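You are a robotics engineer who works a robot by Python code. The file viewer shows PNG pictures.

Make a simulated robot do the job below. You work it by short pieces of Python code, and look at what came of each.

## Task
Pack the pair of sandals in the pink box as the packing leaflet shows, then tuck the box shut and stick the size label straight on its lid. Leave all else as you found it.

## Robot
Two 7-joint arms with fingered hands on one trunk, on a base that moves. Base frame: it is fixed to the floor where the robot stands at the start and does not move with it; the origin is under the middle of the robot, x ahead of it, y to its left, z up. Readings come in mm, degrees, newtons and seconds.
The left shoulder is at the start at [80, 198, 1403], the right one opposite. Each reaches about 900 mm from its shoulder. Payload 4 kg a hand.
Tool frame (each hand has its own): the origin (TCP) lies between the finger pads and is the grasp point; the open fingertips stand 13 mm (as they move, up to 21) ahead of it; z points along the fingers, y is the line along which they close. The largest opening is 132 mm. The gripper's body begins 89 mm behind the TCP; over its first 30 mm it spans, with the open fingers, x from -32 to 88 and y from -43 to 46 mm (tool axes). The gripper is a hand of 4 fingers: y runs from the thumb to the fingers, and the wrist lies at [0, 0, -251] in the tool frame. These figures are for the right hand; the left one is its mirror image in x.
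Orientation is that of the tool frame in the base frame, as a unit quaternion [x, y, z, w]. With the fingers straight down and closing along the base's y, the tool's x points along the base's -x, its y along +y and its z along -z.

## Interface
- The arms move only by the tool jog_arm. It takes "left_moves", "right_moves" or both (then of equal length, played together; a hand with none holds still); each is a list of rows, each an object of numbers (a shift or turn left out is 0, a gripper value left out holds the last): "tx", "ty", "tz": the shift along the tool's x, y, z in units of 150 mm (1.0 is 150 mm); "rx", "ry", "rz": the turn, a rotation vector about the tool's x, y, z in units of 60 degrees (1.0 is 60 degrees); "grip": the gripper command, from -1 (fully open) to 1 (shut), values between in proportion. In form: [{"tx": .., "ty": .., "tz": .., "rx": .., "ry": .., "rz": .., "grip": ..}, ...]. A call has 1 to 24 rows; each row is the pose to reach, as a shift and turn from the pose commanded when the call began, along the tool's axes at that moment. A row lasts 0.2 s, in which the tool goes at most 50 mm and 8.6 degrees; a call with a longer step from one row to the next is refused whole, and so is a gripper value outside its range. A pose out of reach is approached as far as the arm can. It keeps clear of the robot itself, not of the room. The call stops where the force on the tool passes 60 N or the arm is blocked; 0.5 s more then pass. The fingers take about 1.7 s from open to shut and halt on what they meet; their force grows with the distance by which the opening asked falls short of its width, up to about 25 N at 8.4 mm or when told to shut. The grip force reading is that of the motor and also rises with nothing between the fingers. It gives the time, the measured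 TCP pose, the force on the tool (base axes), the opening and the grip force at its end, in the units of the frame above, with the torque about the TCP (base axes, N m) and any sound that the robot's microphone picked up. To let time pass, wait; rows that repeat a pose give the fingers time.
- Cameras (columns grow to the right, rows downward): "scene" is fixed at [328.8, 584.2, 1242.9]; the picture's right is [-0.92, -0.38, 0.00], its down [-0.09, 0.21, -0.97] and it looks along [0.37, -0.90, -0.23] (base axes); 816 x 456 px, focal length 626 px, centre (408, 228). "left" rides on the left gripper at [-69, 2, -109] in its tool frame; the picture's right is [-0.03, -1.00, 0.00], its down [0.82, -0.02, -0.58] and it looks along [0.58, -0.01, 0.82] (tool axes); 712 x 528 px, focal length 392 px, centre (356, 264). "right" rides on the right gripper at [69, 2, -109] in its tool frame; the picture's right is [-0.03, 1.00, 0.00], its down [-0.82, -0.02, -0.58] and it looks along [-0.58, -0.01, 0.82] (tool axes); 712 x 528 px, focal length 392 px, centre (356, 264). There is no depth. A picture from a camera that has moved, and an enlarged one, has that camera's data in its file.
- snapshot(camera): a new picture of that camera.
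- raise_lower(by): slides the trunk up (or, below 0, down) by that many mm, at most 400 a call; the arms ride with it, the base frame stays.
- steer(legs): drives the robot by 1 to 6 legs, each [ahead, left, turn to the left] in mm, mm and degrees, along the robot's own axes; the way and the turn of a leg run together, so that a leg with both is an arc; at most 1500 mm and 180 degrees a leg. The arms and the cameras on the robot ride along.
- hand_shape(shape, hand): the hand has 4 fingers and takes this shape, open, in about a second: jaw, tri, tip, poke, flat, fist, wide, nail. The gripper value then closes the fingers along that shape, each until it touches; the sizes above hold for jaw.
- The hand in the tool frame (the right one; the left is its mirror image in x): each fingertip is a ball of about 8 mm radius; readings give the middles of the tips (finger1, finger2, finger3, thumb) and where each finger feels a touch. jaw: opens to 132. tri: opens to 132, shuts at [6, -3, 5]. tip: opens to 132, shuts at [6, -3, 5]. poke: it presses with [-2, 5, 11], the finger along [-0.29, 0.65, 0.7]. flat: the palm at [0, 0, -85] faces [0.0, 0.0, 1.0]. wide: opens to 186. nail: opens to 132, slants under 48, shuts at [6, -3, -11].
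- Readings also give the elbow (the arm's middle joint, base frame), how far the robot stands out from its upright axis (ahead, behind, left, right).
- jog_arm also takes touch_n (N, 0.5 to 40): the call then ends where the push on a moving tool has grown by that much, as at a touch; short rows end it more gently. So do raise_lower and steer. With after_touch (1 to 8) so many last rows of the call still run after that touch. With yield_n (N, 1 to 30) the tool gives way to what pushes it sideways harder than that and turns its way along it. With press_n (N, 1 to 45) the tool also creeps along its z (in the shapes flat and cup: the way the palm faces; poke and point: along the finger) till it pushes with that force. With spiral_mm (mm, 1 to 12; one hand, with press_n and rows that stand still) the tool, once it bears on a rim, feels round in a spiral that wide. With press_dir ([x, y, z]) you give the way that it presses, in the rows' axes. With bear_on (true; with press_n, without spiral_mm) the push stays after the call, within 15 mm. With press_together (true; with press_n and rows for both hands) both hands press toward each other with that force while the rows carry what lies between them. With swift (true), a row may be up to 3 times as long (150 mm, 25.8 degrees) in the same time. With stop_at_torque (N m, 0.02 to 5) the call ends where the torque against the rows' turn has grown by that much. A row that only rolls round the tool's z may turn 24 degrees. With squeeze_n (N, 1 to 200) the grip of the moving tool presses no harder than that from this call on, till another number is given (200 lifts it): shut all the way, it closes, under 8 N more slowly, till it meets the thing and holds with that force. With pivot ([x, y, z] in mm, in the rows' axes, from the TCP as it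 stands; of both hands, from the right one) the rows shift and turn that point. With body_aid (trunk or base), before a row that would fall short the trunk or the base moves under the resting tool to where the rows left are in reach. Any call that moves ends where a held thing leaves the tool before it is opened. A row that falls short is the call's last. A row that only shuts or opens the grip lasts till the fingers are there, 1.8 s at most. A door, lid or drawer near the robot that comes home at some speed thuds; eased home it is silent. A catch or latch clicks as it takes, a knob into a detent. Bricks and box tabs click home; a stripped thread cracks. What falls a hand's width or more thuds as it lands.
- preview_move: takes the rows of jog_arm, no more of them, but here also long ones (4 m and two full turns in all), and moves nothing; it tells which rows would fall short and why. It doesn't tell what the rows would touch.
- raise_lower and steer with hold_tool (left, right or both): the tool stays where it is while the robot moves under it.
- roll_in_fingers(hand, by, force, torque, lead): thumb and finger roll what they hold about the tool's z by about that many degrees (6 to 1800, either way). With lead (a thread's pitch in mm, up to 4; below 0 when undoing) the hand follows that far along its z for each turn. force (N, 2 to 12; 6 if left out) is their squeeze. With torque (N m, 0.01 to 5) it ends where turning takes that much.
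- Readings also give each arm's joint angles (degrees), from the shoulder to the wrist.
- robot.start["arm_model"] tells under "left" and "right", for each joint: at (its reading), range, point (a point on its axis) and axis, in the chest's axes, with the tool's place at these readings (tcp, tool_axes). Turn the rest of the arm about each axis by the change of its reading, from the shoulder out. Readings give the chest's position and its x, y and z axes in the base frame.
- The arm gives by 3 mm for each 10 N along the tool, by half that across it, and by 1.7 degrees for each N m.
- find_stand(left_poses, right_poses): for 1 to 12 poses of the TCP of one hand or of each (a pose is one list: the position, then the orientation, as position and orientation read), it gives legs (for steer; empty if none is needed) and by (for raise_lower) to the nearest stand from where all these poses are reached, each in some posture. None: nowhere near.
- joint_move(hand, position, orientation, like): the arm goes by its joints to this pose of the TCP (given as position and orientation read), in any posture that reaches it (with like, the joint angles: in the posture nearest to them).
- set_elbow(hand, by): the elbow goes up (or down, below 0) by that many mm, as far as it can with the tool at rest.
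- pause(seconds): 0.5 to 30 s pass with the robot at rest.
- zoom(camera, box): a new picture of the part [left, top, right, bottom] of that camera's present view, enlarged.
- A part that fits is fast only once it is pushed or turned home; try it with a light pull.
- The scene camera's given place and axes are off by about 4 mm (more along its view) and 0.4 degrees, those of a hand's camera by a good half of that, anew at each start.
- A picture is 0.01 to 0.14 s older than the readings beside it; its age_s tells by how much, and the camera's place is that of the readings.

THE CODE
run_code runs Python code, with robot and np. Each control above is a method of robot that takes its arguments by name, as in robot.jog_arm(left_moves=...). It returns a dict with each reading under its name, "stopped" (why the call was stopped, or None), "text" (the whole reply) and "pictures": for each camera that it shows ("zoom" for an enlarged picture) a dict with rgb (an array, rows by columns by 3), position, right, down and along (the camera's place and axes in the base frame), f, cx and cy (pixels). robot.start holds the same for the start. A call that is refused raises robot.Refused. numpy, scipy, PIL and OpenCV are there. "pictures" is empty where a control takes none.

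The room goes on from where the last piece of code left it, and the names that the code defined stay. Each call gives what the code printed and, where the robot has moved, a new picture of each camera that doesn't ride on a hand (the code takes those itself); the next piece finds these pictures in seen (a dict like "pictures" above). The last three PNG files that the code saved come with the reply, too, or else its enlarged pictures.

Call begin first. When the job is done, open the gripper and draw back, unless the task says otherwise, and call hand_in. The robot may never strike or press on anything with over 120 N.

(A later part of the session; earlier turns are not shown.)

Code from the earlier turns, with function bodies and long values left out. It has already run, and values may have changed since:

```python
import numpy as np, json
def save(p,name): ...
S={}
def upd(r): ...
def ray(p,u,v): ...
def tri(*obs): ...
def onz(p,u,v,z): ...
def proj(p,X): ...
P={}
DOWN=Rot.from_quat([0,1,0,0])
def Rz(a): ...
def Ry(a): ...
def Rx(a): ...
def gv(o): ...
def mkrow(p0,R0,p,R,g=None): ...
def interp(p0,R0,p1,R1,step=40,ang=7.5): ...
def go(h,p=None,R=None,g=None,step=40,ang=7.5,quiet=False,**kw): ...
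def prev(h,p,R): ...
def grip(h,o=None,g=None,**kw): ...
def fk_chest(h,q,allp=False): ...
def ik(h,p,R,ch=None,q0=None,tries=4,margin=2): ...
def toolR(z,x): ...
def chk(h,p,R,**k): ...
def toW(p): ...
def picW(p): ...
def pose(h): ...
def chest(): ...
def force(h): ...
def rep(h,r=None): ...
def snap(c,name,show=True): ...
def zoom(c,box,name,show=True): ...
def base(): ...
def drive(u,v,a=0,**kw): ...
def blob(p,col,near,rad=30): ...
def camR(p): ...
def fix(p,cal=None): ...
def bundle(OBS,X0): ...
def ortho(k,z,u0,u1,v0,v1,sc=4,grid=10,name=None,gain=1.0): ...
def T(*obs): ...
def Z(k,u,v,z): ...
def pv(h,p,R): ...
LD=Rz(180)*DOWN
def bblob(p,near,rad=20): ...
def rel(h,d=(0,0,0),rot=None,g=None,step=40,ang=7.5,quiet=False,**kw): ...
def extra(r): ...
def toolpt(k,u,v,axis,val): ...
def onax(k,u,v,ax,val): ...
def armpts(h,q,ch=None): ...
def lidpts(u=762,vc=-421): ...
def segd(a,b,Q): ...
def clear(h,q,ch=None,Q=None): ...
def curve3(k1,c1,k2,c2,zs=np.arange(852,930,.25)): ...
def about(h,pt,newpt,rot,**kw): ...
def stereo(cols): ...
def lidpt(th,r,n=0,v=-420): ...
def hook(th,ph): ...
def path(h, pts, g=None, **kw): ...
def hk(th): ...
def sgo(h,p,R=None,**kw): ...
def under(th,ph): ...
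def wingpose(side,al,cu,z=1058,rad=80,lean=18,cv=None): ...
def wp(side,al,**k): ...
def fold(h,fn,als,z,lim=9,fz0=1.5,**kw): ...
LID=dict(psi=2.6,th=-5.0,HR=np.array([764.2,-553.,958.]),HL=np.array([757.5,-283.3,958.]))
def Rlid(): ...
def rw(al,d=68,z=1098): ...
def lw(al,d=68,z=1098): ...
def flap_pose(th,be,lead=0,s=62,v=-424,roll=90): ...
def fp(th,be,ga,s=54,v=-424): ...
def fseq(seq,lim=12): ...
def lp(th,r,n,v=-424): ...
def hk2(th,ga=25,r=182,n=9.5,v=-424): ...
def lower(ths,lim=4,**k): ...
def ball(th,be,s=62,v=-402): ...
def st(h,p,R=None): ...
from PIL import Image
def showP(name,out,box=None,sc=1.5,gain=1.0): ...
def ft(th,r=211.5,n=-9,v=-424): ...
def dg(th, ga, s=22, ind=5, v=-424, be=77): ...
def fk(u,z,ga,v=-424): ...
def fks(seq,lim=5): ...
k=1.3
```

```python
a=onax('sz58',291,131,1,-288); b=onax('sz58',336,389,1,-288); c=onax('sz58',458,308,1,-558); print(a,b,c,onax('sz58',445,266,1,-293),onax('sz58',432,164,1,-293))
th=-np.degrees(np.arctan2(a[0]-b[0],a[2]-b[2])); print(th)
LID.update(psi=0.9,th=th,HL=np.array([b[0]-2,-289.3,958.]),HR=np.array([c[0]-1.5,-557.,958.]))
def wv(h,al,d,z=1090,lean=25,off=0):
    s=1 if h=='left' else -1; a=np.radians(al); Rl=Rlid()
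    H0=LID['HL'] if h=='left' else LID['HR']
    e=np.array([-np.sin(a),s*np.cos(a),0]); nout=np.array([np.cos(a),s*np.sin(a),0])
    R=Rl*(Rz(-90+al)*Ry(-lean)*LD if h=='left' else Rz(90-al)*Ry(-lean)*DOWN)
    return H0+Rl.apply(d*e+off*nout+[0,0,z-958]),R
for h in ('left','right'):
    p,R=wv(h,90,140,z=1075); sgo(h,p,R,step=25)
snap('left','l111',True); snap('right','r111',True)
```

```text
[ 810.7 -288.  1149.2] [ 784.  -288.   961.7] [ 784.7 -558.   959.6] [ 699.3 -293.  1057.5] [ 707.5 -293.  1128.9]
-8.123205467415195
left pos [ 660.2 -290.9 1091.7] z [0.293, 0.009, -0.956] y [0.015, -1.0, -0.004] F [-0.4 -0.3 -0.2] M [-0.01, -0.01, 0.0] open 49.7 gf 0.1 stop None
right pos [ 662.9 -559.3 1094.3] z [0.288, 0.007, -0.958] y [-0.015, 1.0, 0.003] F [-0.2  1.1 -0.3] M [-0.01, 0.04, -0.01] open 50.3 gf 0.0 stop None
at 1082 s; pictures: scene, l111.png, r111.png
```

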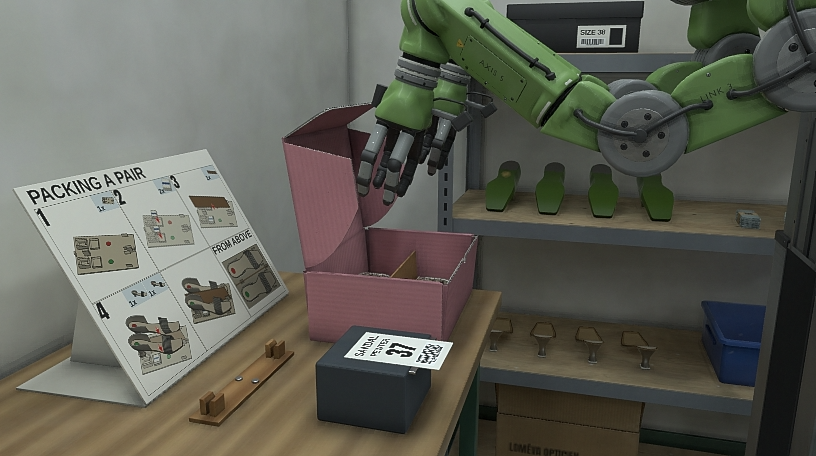

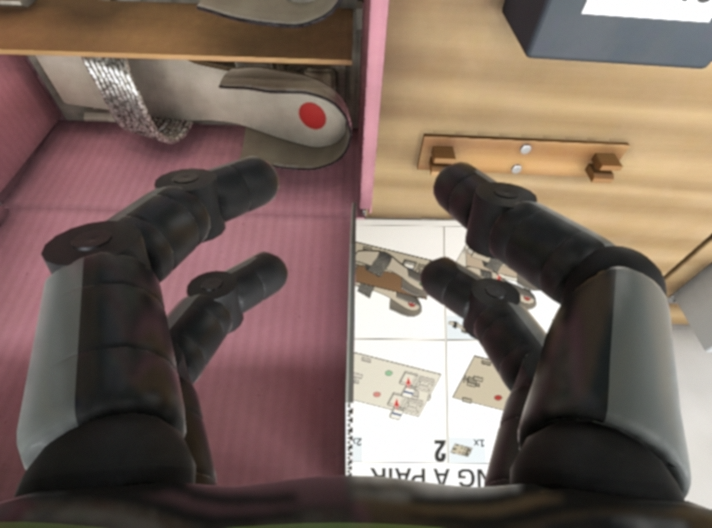

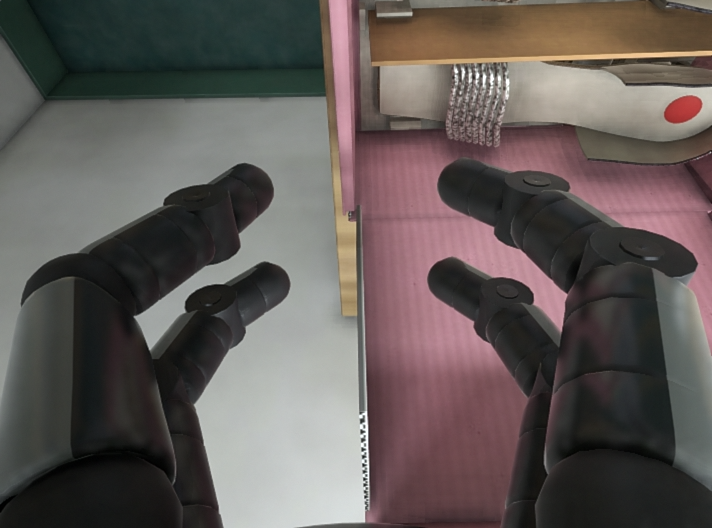

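```python
zoom('left',[320,150,400,280],'lz111',False); zoom('right',[315,150,395,280],'rz111',False)
showP('lz111','v1',box=(200,0,520,528),gain=1.6,sc=1.5); showP('rz111','v2',box=(200,0,520,528),gain=1.6,sc=1.5)
print(P['lz111']['position'],P['rz111']['position'],P['lz111']['f'])
```

```text
[ 563.1 -295.6 1175.3] [ 564.2 -559.8 1178.4] 1591.8
at 1082 s; pictures: v1.png, v2.png
```

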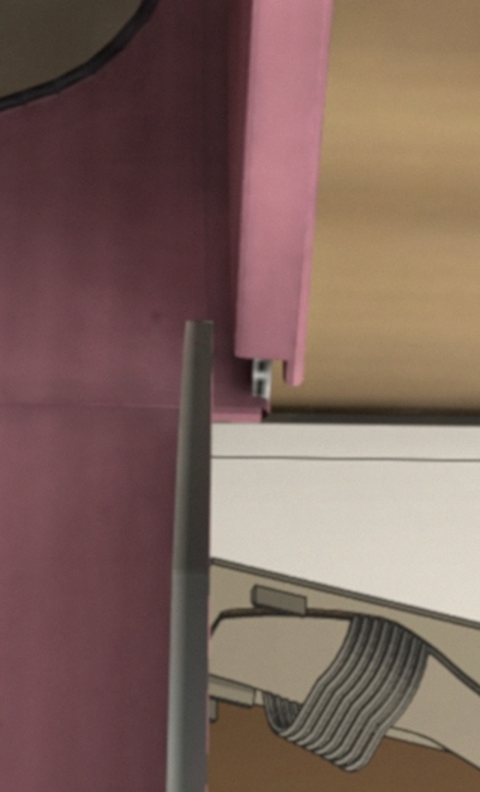

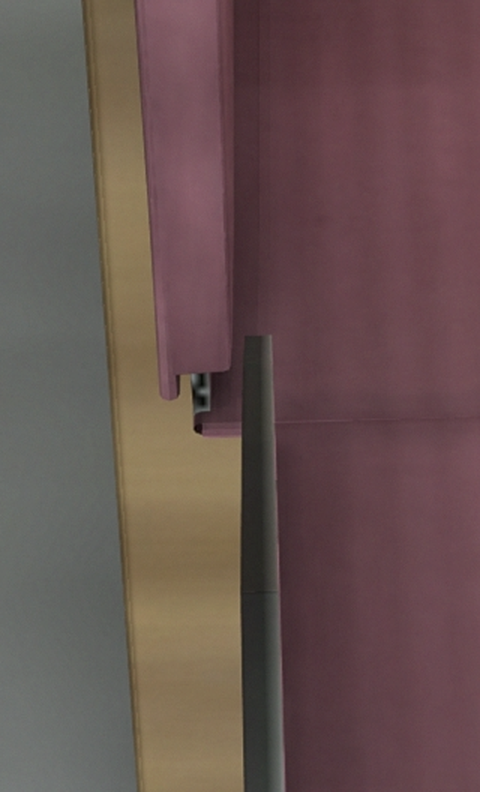

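```python
def q(n,x,y,z): return onax(n,200+x/1.5,y/1.5,2,z)
print('L wall out/in rear',q('lz111',304,350,958.5),q('lz111',235,350,958.5),' front',q('lz111',331,10,958.5),q('lz111',247,10,958.5))
print('L wing tip out/in',q('lz111',210,570,1057),q('lz111',173,570,1057),' mid',q('lz111',213,322,990),q('lz111',185,322,990))
print('R wall out/in rear',q('rz111',158,365,958.5),q('rz111',231,365,958.5),' front',q('rz111',136,10,958.5),q('rz111',222,10,958.5))
print('R wing tip out/in',q('rz111',241,592,1057),q('rz111',279,592,1057),' mid',q('rz111',245,336,990),q('rz111',272,336,990))
print('walls far front',onax('l111',388,3,2,958.5),onax('r111',328,3,2,958.5))
```

```text
L wall out/in rear [ 772.7 -277.9  958.5] [ 773.1 -286.6  958.5]  front [ 721.7 -278.8  958.5] [ 722.1 -287.9  958.5]
L wing tip out/in [ 700.8 -291.8 1057. ] [ 701.  -294.6 1057. ]  mid [ 738.6 -290.6  990. ] [ 738.8 -293.5  990. ]
R wall out/in rear [ 775.8 -571.2  958.5] [ 776.  -562.   958.5]  front [ 723.  -571.4  958.5] [ 723.2 -562.1  958.5]
R wing tip out/in [ 704.7 -561.2 1057. ] [ 704.8 -558.3 1057. ]  mid [ 741.4 -560.3  990. ] [ 741.4 -557.5  990. ]
walls far front [ 635.1 -280.1  958.5] [ 637.3 -572.6  958.5]
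at 1082 s; pictures: none, as the robot has not moved
```

```python
LID['HL'][1]=-290.5; LID['HR'][1]=-558.0
def wingpush(h,al_end):
    p,R=wv(h,90,84,z=1075); sgo(h,p,R,step=15,touch_n=3,quiet=True)
    for al,off in ((90,24),(81,24),(73,24),(al_end,24)):
        p,R=wv(h,al,84,z=1075,off=off); go(h,p,R,step=6,ang=4,quiet=True); print(al,force(h).round(1),S.get('stopped'))
    snap(h,'push',False)
    for al,off in ((78,24),(90,10),(90,0)):
        p,R=wv(h,al,84,z=1075,off=off); go(h,p,R,step=8,ang=5,quiet=True)
    p,R=wv(h,90,140,z=1075); sgo(h,p,R,step=25,quiet=True)
wingpush('left',65)
zoom('left',[320,150,400,280],'lz112',False)
showP('push','v1',sc=1); showP('lz112','v2',box=(200,0,520,528),gain=1.6,sc=1.5)
```

```text
90 [-0.2  0.4  0.2] None
81 [-0.1 -0.4  0.2] None
73 [-0.2 -0.3  0.2] None
65 [-0.8 -0.1  0. ] None
at 1093 s; pictures: scene, v1.png, v2.png
```

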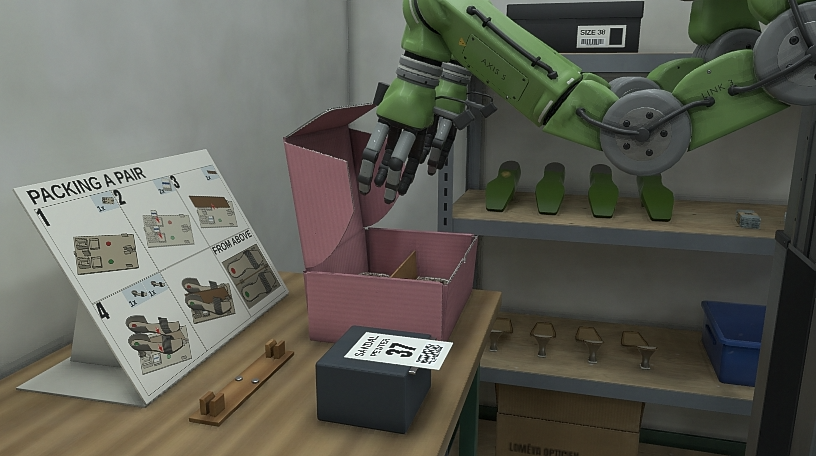

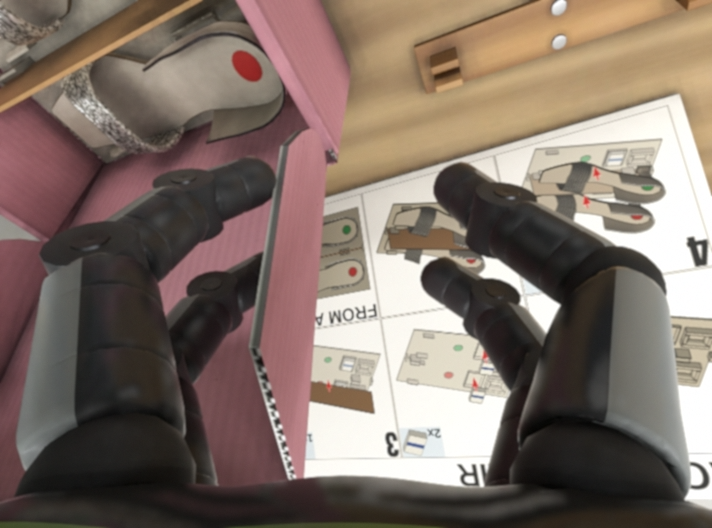

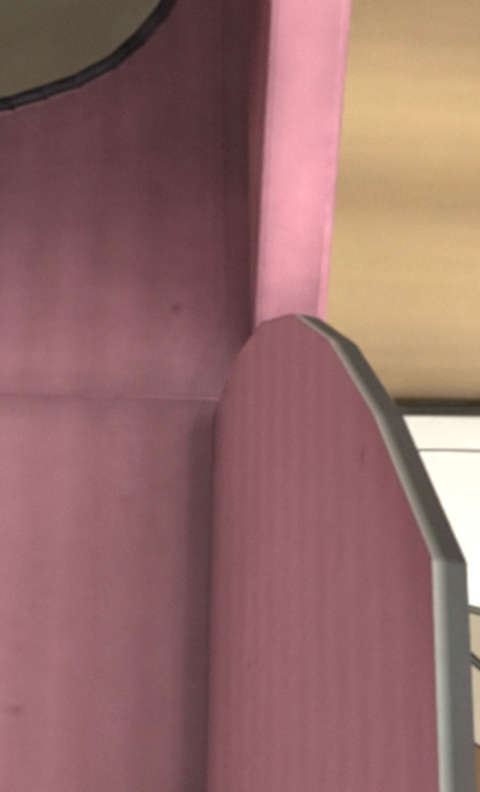

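```python
t=q('lz112',465,560,1056); print('tip outer',t,'wall outer',q('lz112',350,10,958.5),q('lz112',328,300,958.5))
print('during push: tip low',onax('push',284,147,2,1057),'tip top',onax('push',257,348,2,1128),'wall rear end',onax('push',335,150,2,958.5))
zoom('scene',[260,80,420,300],'sz59',True)
```

```text
tip outer [ 697.8 -273.1 1056. ] wall outer [ 719.5 -278.1  958.5] [ 762.2 -277.3  958.5]
during push: tip low [ 705.4 -253.2 1057. ] tip top [ 711.6 -249.2 1128. ] wall rear end [ 775.  -278.1  958.5]
at 1093 s; pictures: sz59.png
```

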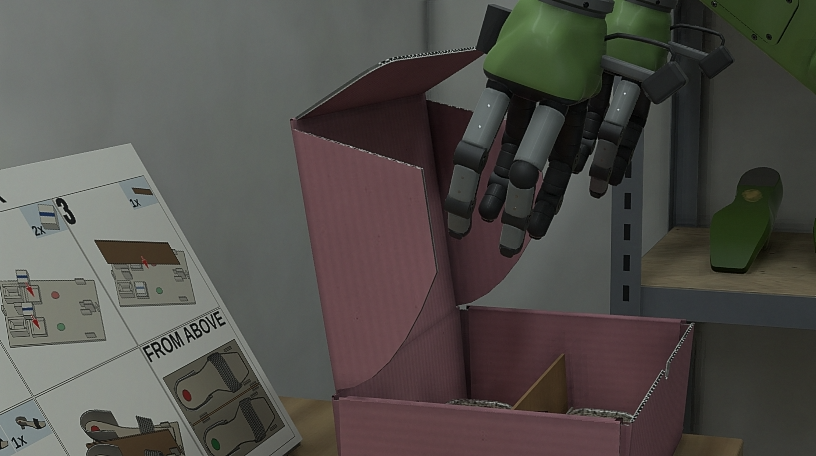

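```python
def wingset(h,al,side,al0):
    # side=+1: push outward with the inner tip, -1: push inward with the outer tip
    p,R=wv(h,al0,140,z=1075); go(h,p,R,step=15,quiet=True)
    p,R=wv(h,al0,88,z=1075); go(h,p,R,step=10,touch_n=3,quiet=True)
    p,R=wv(h,al0,88,z=1075,off=side*19); go(h,p,R,step=6,quiet=True)
    p,R=wv(h,al,88,z=1075,off=side*23.5); go(h,p,R,step=2,ang=2,quiet=True)
    p,R=wv(h,al,88,z=1075,off=side*8); go(h,p,R,step=6,quiet=True)
    p,R=wv(h,90,140,z=1075); go(h,p,R,step=20,quiet=True)
wingset('left',86.5,-1,82)
zoom('left',[320,150,400,280],'lz113',False)
wingset('right',87.5,1,89)
zoom('right',[315,150,395,280],'rz113',False)
showP('lz113','v1',box=(200,0,520,528),gain=1.6,sc=1.5); showP('rz113','v2',box=(200,0,520,528),gain=1.6,sc=1.5)
```

```text
at 1108 s; pictures: scene, v1.png, v2.png
```

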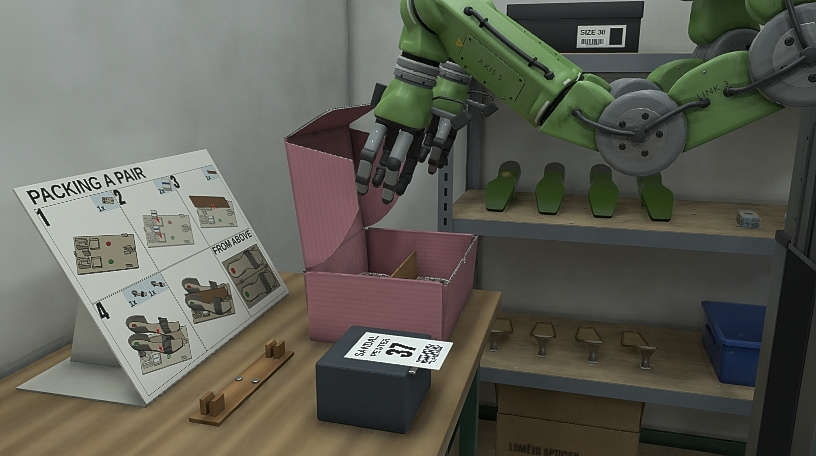

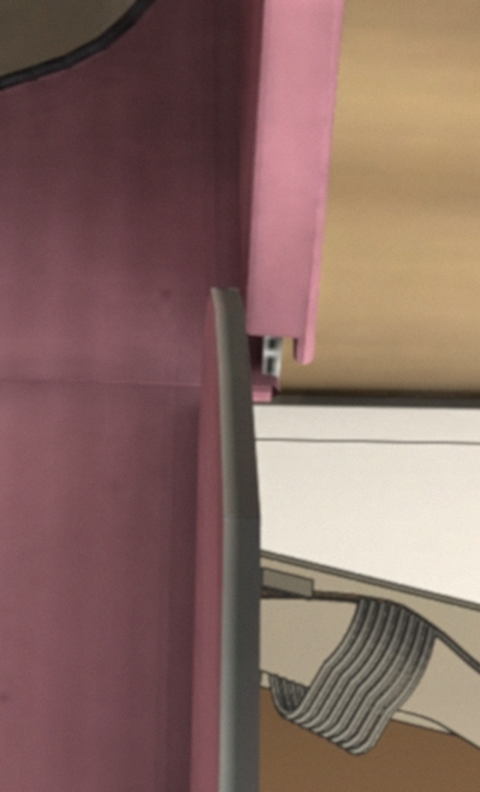

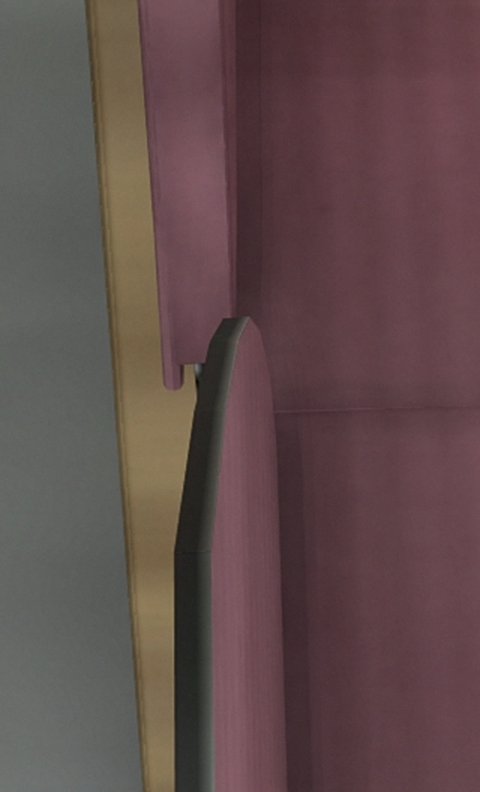

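```python
w=q('lz113',343,10,958.5); w2=q('lz113',316,330,958.5); t=q('lz113',259,518,1055); print('L',w,w2,t,'gap to inner face',(w[1]-(w[0]-t[0])*0.016-9.1)-t[1])
w=q('rz113',139,10,958.5); w2=q('rz113',162,355,958.5); t=q('rz113',175,551,1055); print('R',w,w2,t,'gap to inner face',t[1]-(w[1]-(w[0]-t[0])*0.012+9.1))
```

```text
L [ 724.6 -277.6  958.5] [ 772.4 -276.7  958.5] [ 699.9 -288.3 1055. ] gap to inner face 1.191959962282283
R [ 722.5 -571.   958.5] [ 773.7 -570.6  958.5] [ 700.9 -566.1 1055. ] gap to inner face -3.923528317827504
at 1108 s; pictures: none, as the robot has not moved
```

```python
wingset('left',88.3,1,90)
zoom('left',[320,150,400,280],'lz114',False)
showP('lz114','v1',box=(200,0,520,528),gain=1.6,sc=1.5)
```

```text
at 1116 s; pictures: scene, v1.png
```

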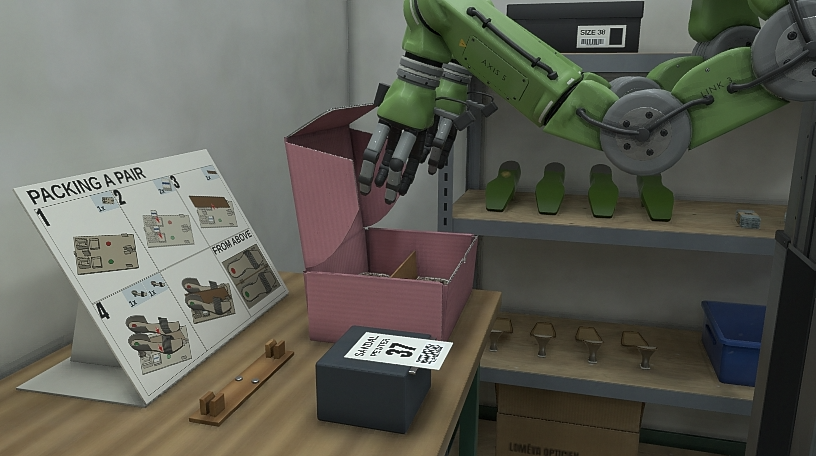

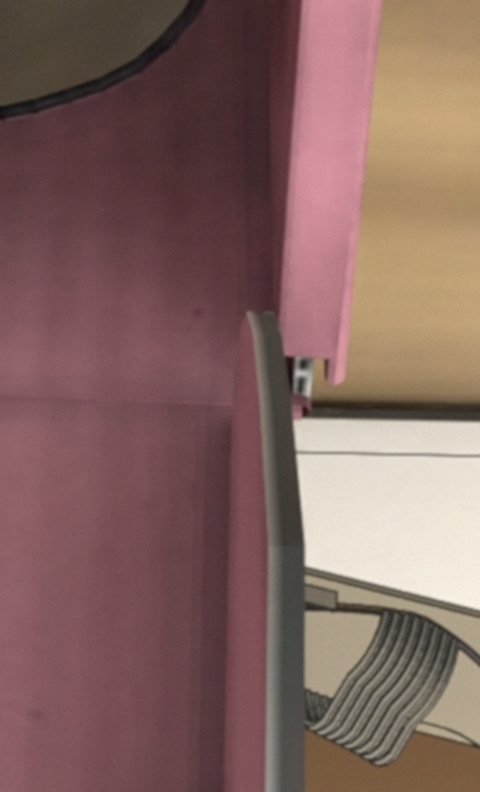

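```python
w=q('lz114',381,10,958.5); t=q('lz114',304,545,1055); gap=(w[1]-(w[0]-t[0])*0.016-9.1)-t[1]; print('L',w,t,gap)
if gap>-1.2:
    wingset('left',88.3-(gap+2.5)*0.6-0.3,1,90)
    zoom('left',[320,150,400,280],'lz115',False)
    showP('lz115','v1',box=(200,0,520,528),gain=1.6,sc=1.5)
```

```text
L [ 720.8 -278.7  958.5] [ 699.1 -289.4 1055. ] 1.297137320206275
at 1124 s; pictures: scene, v1.png
```

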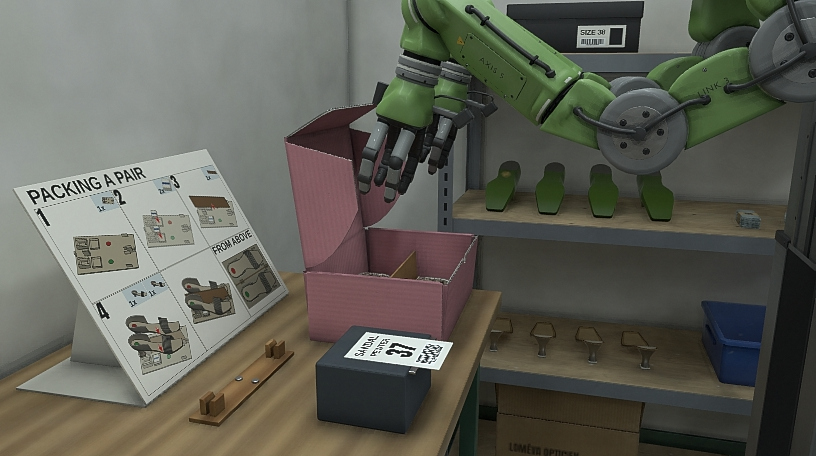

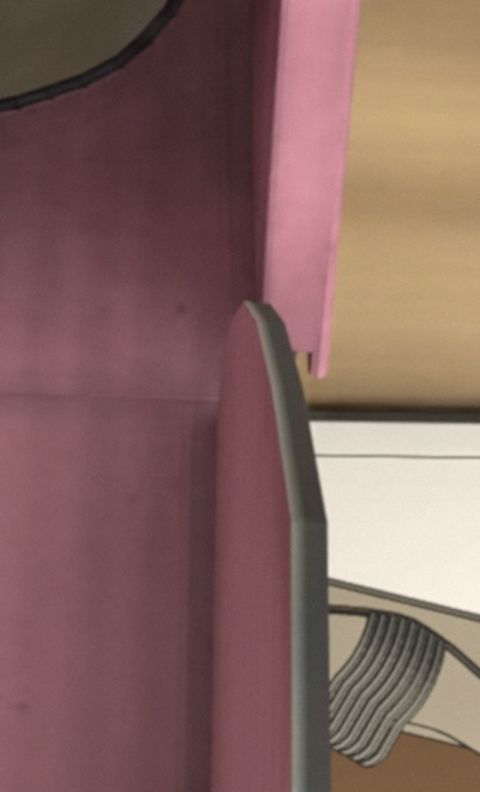

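```python
w=q('lz115',361,10,958.5); t=q('lz115',327,522,1055); print('L gap',(w[1]-(w[0]-t[0])*0.016-9.1)-t[1])
sgo('right',[618,-558,1060],DOWN,g=gv(60)); sgo('right',[618,-558,1005],DOWN)
sgo('left',[615,-330,1060],Ry(-8)*LD,g=gv(24))
RD=Ry(-6)*Rz(-90)*LD
sgo('left',[630,-400,1020],Ry(-6)*Rz(-50)*LD)
sgo('left',[672,-413,965],RD,touch_n=3)
snap('left','l116',True); zoom('right',[305,170,425,260],'rz116',False); showP('rz116','v2',gain=1.6,sc=1.3)
```

```text
L gap -1.9829900272551981
right pos [ 619.1 -559.9 1058.9] z [0.002, -0.0, -1.0] y [0.001, 1.0, -0.0] F [-0.5 -0.3 -0.4] M [-0.01, -0.01, -0.02] open 59.5 gf 0.0 stop None
right pos [ 618.7 -557.  1003.7] z [0.0, 0.0, -1.0] y [-0.001, 1.0, 0.0] F [-0.8 -0.5  0.6] M [0.01, -0.02, -0.04] open 59.5 gf 0.0 stop None
left pos [ 614.6 -331.2 1060.5] z [0.146, -0.0, -0.989] y [0.005, -1.0, 0.001] F [0.  0.  0.9] M [0.03, 0.02, -0.01] open 24.8 gf 0.0 stop None
left pos [ 630.1 -398.7 1019.8] z [0.098, 0.001, -0.995] y [-0.766, -0.638, -0.076] F [ 0.1 -0.4 -0.5] M [-0.0, -0.01, -0.01] open 25.2 gf 0.1 stop None
left pos [ 671.  -412.9  965.3] z [0.106, -0.005, -0.994] y [-0.994, -0.004, -0.106] F [ 0.2 -0.4 -0.1] M [-0.01, 0.01, -0.02] open 25.2 gf 0.1 stop None
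at 1132 s; pictures: scene, l116.png, v2.png
```

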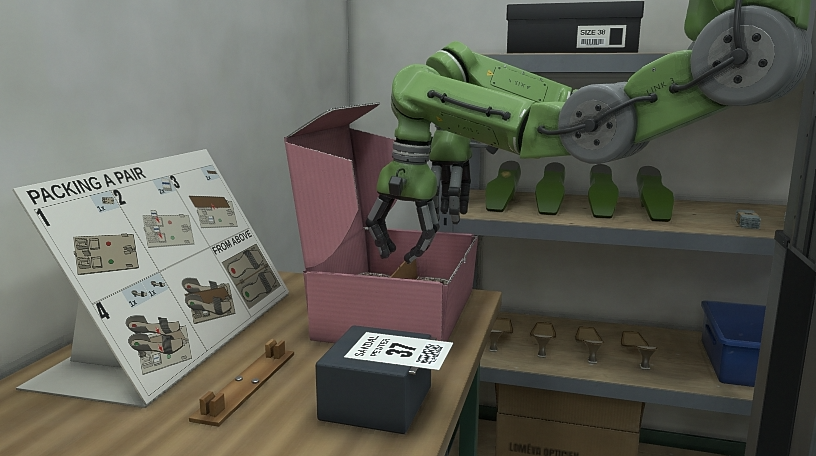

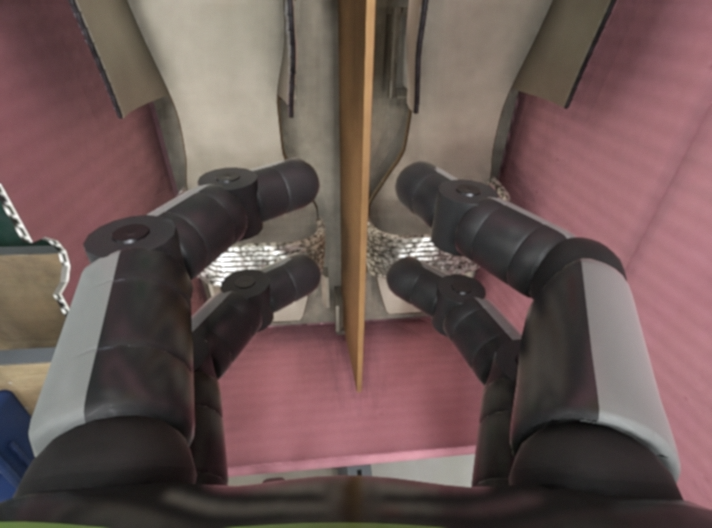

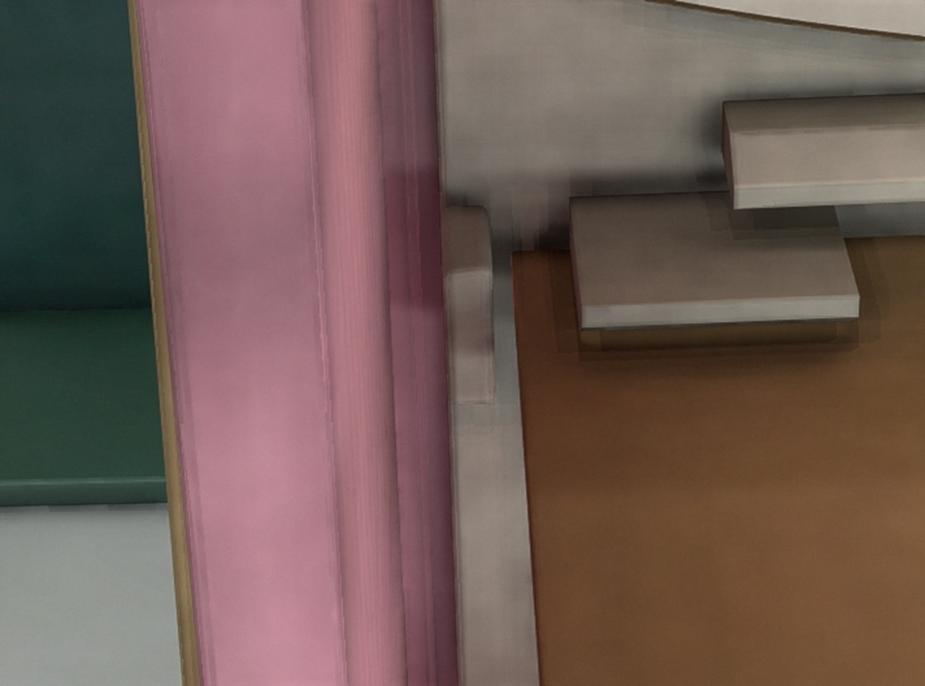

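```python
d1=onax('l116',369,60,2,927); d2=onax('l116',360,388,2,927); print(d1,d2)
ud=np.interp(-415,[d2[1],d1[1]],[d2[0],d1[0]]); yaw=np.degrees(np.arctan2(d2[0]-d1[0],d1[1]-d2[1])); print(ud,yaw)
RD=Rz(yaw)*Ry(-5)*Rz(-90)*LD
go('left',[ud-0.4,-415,945],RD,step=8,touch_n=2.5); go('left',[ud-0.4,-415,919],RD,step=5,touch_n=2.5)
snap('left','l117',True)
im=np.array(P['rz116']['rgb']).astype(float)
row=im[395:405].mean(0)
print([(x,int(row[x,0]),int(row[x,1])) for x in range(120,380,4)])
```

```text
[ 677.3 -365.1  927. ] [ 680.6 -541.5  927. ]
678.2332467133589 1.059785747556647
left pos [ 678.5 -415.2  944.2] z [0.09, 0.008, -0.996] y [-0.996, -0.02, -0.09] F [ 0.4 -0.1 -0.3] M [0.01, -0.0, 0.01] open 25.2 gf 0.1 stop None
left pos [ 677.5 -415.3  920.1] z [0.095, -0.001, -0.996] y [-0.995, -0.013, -0.095] F [ 0.4  0.6 -0.5] M [0.02, -0.0, 0.0] open 25.2 gf 0.1 stop None
[(120, 78, 81), (124, 78, 80), (128, 81, 83), (132, 69, 60), (136, 86, 73), (140, 82, 67), (144, 84, 58), (148, 103, 74), (152, 101, 73), (156, 110, 79), (160, 112, 80), (164, 112, 80), (168, 112, 80), (172, 113, 80), (176, 114, 81), (180, 116, 82), (184, 117, 83), (188, 117, 84), (192, 118, 85), (196, 118, 85), (200, 119, 85), (204, 118, 85), (208, 118, 84), (212, 116, 84), (216, 115, 83), (220, 115, 82), (224, 114, 81), (228, 113, 80), (232, 113, 80), (236, 113, 79), (240, 111, 78), (244, 110, 77), (248, 109, 76), (252, 103, 74), (256, 104, 73), (260, 87, 59), (264, 93, 62), (268, 102, 70), (272, 105, 72), (276, 109, 75), (280, 111, 77), (284, 106, 73), (288, 101, 70), (292, 99, 68), (296, 90, 61), (300, 79, 53), (304, 72, 50), (308, 81, 54), (312, 86, 58), (316, 82, 55), (320, 77, 52), (324, 71, 48), (328, 71, 47), (332, 64, 43), (336, 62, 42), (340, 58, 37), (344, 50, 30), (348, 58, 43), (352, 71,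 61), (356, 88, 80), (360, 90, 82), (364, 90, 82), (368, 90, 83), (372, 91, 83), (376, 91, 84)]
at 1134 s; pictures: scene, l117.png
```

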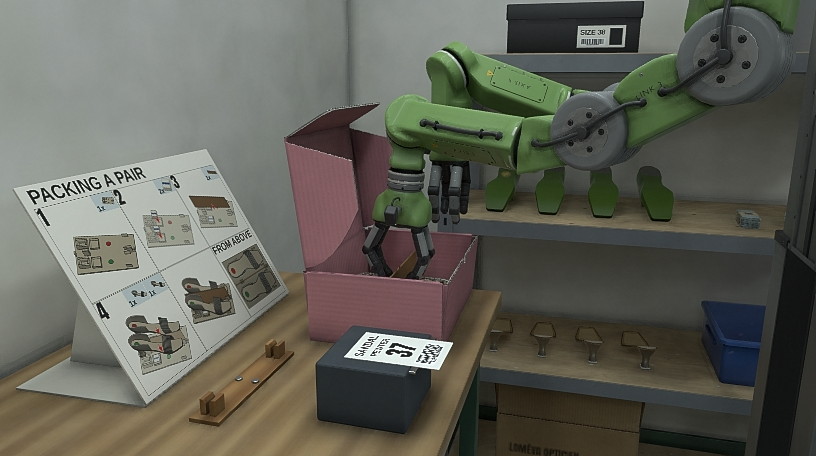

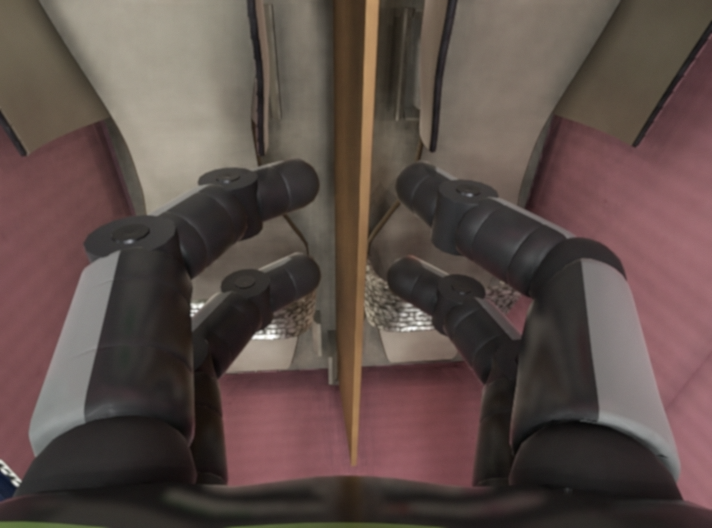

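```python
def edges(name,rows=(385,415)):
    im=np.array(P[name]['rgb']).astype(float); row=im[rows[0]:rows[1]].mean(0); rg=row[:,0]/np.maximum(row[:,1],1)
    # plate edge: last pink->grey crossing ; wall outer edge: first crossing into pink
    thr=1.28; xs=[x+(thr-rg[x])/(rg[x+1]-rg[x]) for x in range(60,420) if (rg[x]-thr)*(rg[x+1]-thr)<0]
    return xs
def rgap():
    zoom('right',[305,170,425,260],'rzg',False); xs=edges('rzg'); 
    xo=[x for x in xs if 100<x<200][0]; xp=[x for x in xs if 290<x<385][0]
    vo=onax('rzg',xo,400,2,958); vp=onax('rzg',xp,400,2,856)
    return round(float(vp[1]-(vo[1]+(vp[0]-vo[0])*0.016)),2), round(float(vo[1]),2), np.round(xs,1)
print(rgap())
rel('left',(1,0,0),quiet=True); grip('left',10); grip('left',g=1,squeeze_n=15); print(rgap())
```

```text
(15.79, -572.63, array([141.5, 349.3, 406.5]))
left pos [ 679.1 -415.8  920.3] z [0.093, -0.002, -0.996] y [-0.996, -0.013, -0.093] F [0.3 0.2 0.6] M [0.02, 0.02, 0.0] open 9.6 gf 0.1 stop None
   > left_touch: [[-17.4, 2.2, 5.5], [18.1, 1.8, 6.0], [17.1, -1.6, 3.5], [-18.7, -1.2, 4.0]]
left pos [ 679.7 -415.2  919.8] z [0.093, -0.002, -0.996] y [-0.996, -0.013, -0.093] F [-1.1  0.  -0.7] M [-0.01, 0.06, -0.02] open 0.0 gf 15.2 stop None
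(15.77, -572.62, array([141.3, 349. , 406.5]))
at 1137 s; pictures: scene, 1492_zoom.png, 1496_zoom.png
```

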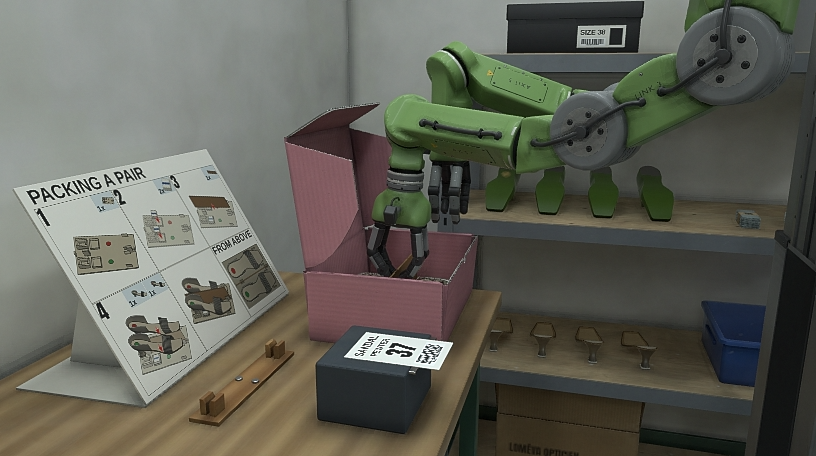

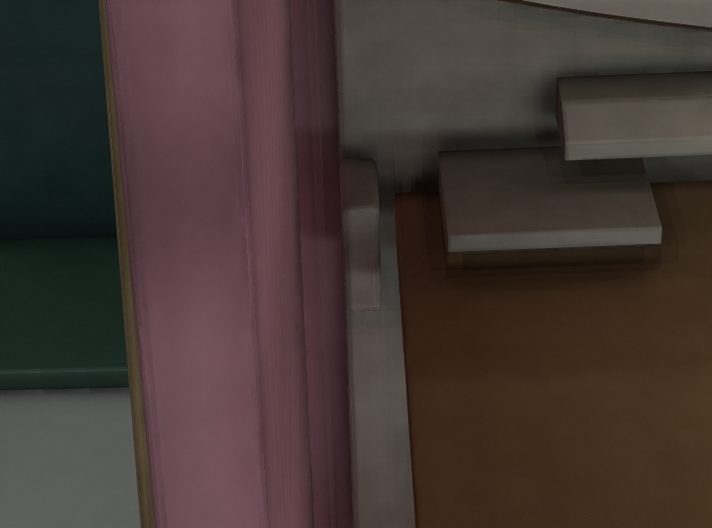

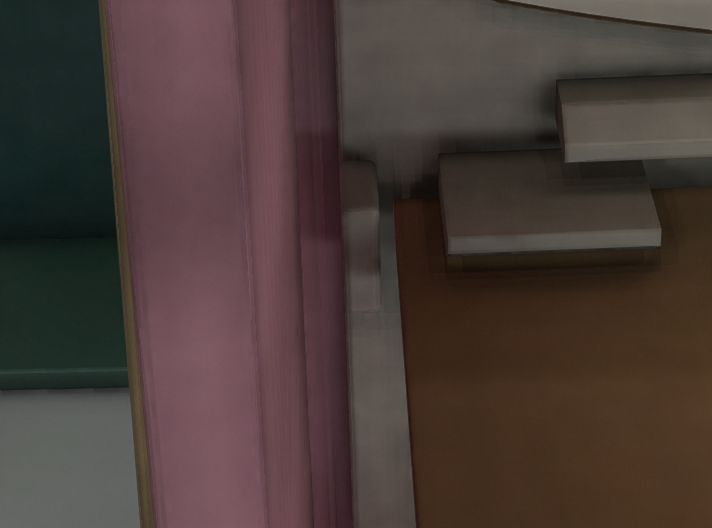

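```python
ev=Rz(0.9).apply([0,-1,0])
g0=15.77
for i in range(22):
    g=rgap()[0]
    if g<=g0-1.65: break
    stp=0.5 if i<4 else 0.35
    rel('left',ev*stp,quiet=True); r_=rgap(); print(i,pose('left')[0].round(1),force('left').round(1),r_)
    if abs(r_[1]+572.62)>1.5 or np.linalg.norm(force('left'))>7: print('box moves / force'); break
showP('rzg','v1',gain=1.6,sc=1.3)
```

```text
0 [ 679.6 -415.3  919.7] [-0.7 -0.6  0.2] (15.77, -572.63, array([141.6, 349. , 406.3]))
1 [ 677.9 -415.6  918.2] [-0.5 -0.6  0.1] (15.78, -572.63, array([140.3, 348.4, 401.4]))
2 [ 677.8 -415.6  918.3] [-1.7  0.9  0.2] (15.77, -572.63, array([140.1, 348.3, 401. ]))
3 [ 679.  -417.   918.3] [-0.7  0.8  0.2] (15.76, -572.63, array([140.2, 348.2, 395.6]))
4 [ 677.9 -416.7  919.3] [-1.   0.2 -0.2] (15.78, -572.63, array([140.1, 348.3, 390.5]))
5 [ 678.  -416.7  919.3] [-0.7  0.7 -0.2] (15.77, -572.61, array([140.4, 348.4, 390. ]))
6 [ 678.  -416.7  919.3] [-0.3 -0.2 -0.3] (15.75, -572.6, array([140.5, 348.3, 390.1]))
7 [ 677.6 -416.8  919.6] [-1.9  0.7  0.8] (15.67, -572.64, array([138.7, 346.5, 385.7]))
8 [ 677.5 -416.8  919.8] [-0.6  0.9  0.2] (15.68, -572.75, array([136.4, 345.5, 384.1]))
9 [ 677.6 -416.9  919.9] [-0.6  2.3  0.4] (15.63, -572.74, array([136.5, 345.1, 383.6]))
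10 [ 677.5 -417.   919.9] [-0.3  2.8 -0.2] (15.61, -572.72, array([136.7, 345. , 383.3]))
11 [ 678.9 -416.9  918.3] [-0.3  2.9  0. ] (15.19, -572.75, array([134.2, 340.4, 376.2]))
12 [ 678.9 -417.   918.3] [-1.2  1.7  0.7] (15.17, -572.8, array([133.6, 339.8, 375.8]))
13 [ 678.9 -417.   918.3] [-0.5  2.   0.7] (15.16, -572.8, array([133.5, 339.8, 375.7]))
14 [ 678.3 -419.6  920.5] [-1.   2.5  1.3] (14.38, -572.84, array([131.6, 334.9, 369.8]))
15 [ 678.3 -419.6  920.5] [-0.8  2.7  0.9] (14.36, -572.95, array([130.5, 334.2, 369.3]))
16 [ 680.2 -419.9  920.9] [-1.8  3.3  1.3] (13.84, -573.03, array([130.7, 330.2, 363.9]))
at 1144 s; pictures: scene, v1.png
```

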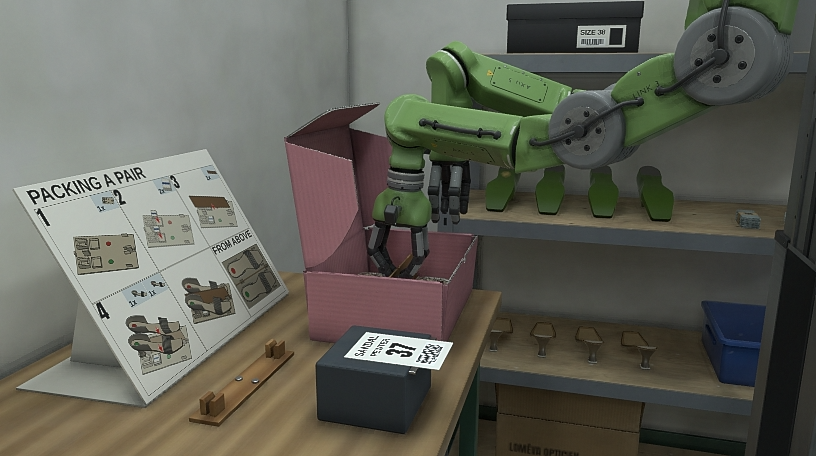

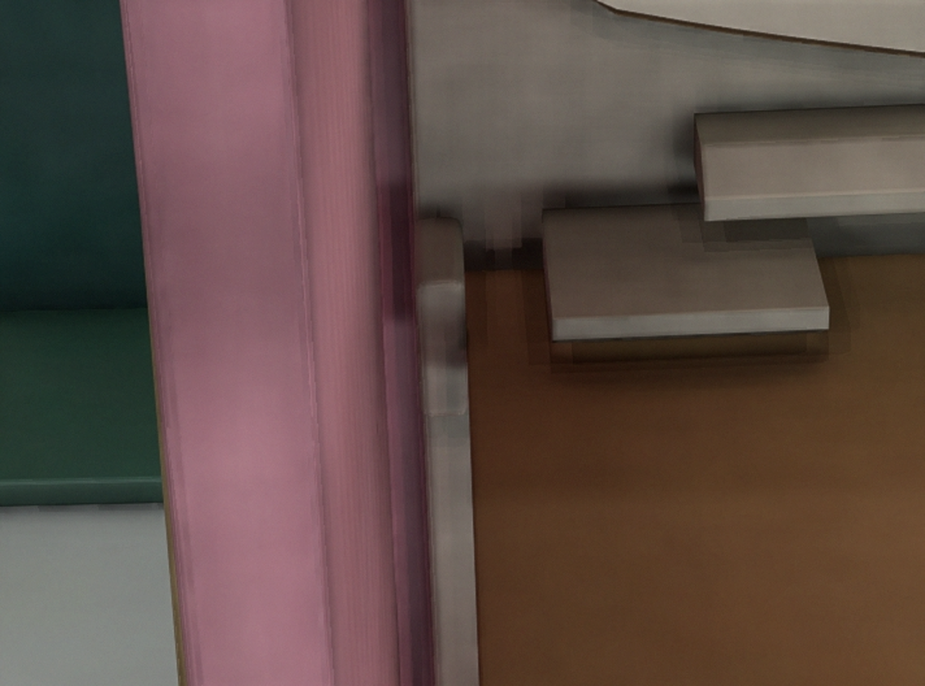

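```python
grip('left',22); print(rgap())
rel('left',(-4,0,50),step=10)
sgo('left',[630,-390,1025],Ry(-6)*Rz(-50)*LD,quiet=True)
sgo('left',[618,-310,1025],LD,g=gv(60),quiet=True)
go('left',[618,-291.5,1005],LD,step=10)
print(rgap(), P['rzg']['position'])
zoom('left',[300,170,420,260],'lzg',False); print(P['lzg']['position'])
showP('lzg','v1',gain=2.0,sc=1.3); showP('rzg','v2',gain=1.8,sc=1.3)
```

```text
left pos [ 679.6 -421.4  919.4] z [0.093, -0.002, -0.996] y [-0.996, -0.013, -0.093] F [-0.9 -0.2  0.2] M [-0.02, 0.01, 0.02] open 22.9 gf 0.1 stop None
(13.93, -574.36, array([139.1, 334.9, 370.6]))
left pos [ 674.5 -420.6  968.9] z [0.085, -0.004, -0.996] y [-0.996, -0.014, -0.085] F [ 0.6 -0.5 -0.2] M [0.02, 0.02, -0.01] open 23.2 gf 0.0 stop None
left pos [ 617.  -291.5 1007. ] z [-0.004, -0.002, -1.0] y [0.003, -1.0, 0.002] F [-0.1 -0.9 -0.3] M [0.02, -0.01, 0.0] open 60.0 gf 0.0 stop None
(13.94, -574.35, array([133.4, 331.8, 367. ])) [ 549.3 -557.4 1112.2]
[ 548.5 -294.6 1115.6]
at 1151 s; pictures: scene, v1.png, v2.png
```

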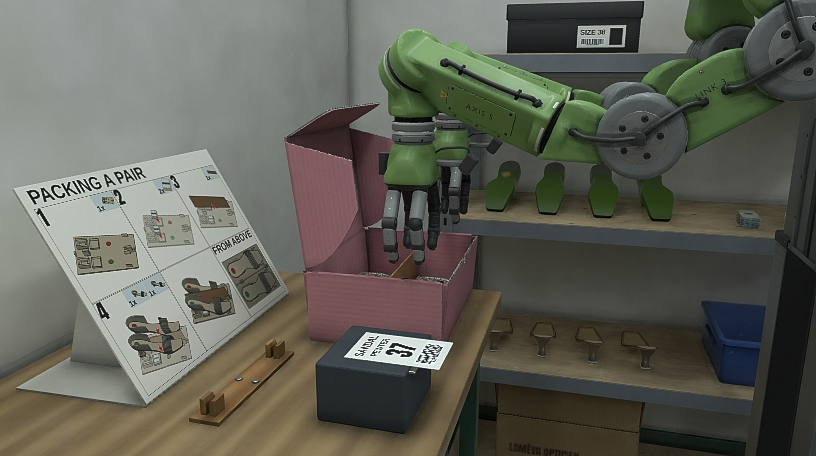

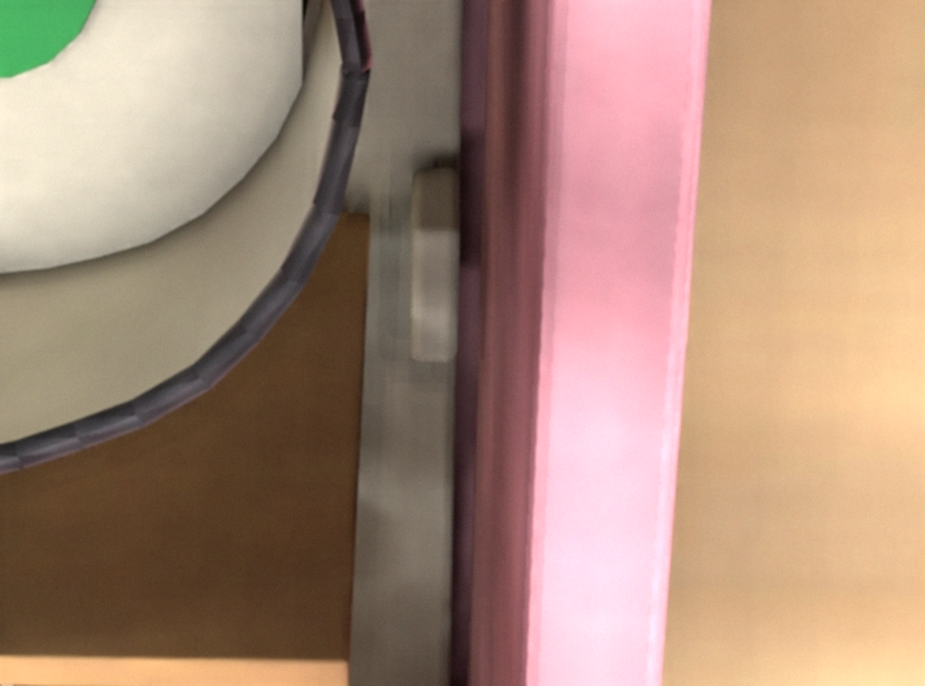

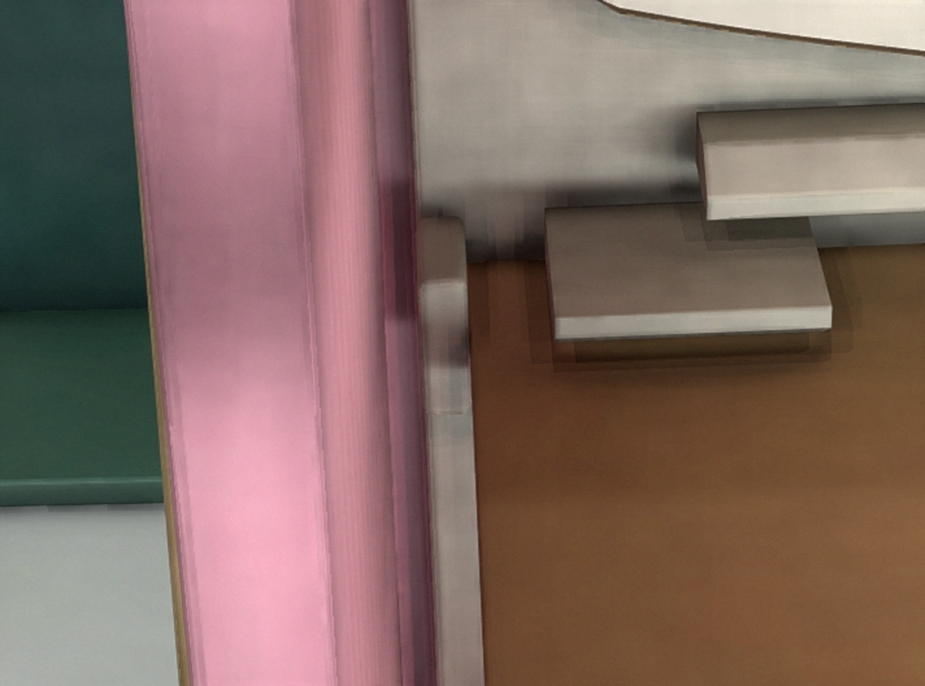

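```python
from PIL import ImageDraw
def crop(name,box,sc,gain):
    im=np.array(P[name]['rgb']).astype(float)[box[1]:box[3],box[0]:box[2]]*gain
    return Image.fromarray(np.clip(im,0,255).astype(np.uint8)).resize(((box[2]-box[0])*sc,(box[3]-box[1])*sc),Image.BICUBIC)
a=crop('lzg',(310,20,430,200),4,3.0); b=crop('rzg',(250,20,370,200),4,2.2)
o=Image.new('RGB',(970,720)); o.paste(a,(0,0)); o.paste(b,(490,0)); o.save('v1.png')
for n,x0,x1 in (('lzg',340,385),('rzg',280,330)):
    im=np.array(P[n]['rgb']).astype(float)[40:70].mean(0); print(n,[(x,*im[x].round().astype(int).tolist()) for x in range(x0,x1,2)])
```

```text
lzg [(340, 60, 55, 49), (342, 60, 54, 48), (344, 58, 52, 46), (346, 57, 51, 45), (348, 55, 49, 44), (350, 51, 45, 41), (352, 46, 40, 36), (354, 39, 31, 29), (356, 34, 23, 24), (358, 36, 24, 26), (360, 39, 26, 28), (362, 41, 28, 31), (364, 43, 29, 32), (366, 43, 29, 32), (368, 43, 29, 32), (370, 43, 29, 32), (372, 44, 29, 32), (374, 44, 28, 28), (376, 49, 32, 30), (378, 53, 34, 32), (380, 57, 37, 35), (382, 56, 36, 34), (384, 54, 35, 33)]
rzg [(280, 85, 60, 63), (282, 82, 58, 61), (284, 77, 55, 58), (286, 71, 50, 54), (288, 78, 56, 60), (290, 75, 54, 59), (292, 72, 52, 57), (294, 72, 52, 57), (296, 69, 51, 55), (298, 64, 47, 52), (300, 62, 45, 49), (302, 59, 43, 47), (304, 56, 40, 44), (306, 52, 37, 41), (308, 48, 34, 37), (310, 44, 30, 33), (312, 45, 30, 33), (314, 40, 27, 28), (316, 56, 45, 42), (318, 72, 63, 59), (320, 71, 64, 60), (322, 82, 76, 72), (324, 88, 82, 77), (326, 90, 84, 79), (328, 91, 86, 80)]
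at 1151 s; pictures: v1.png
```

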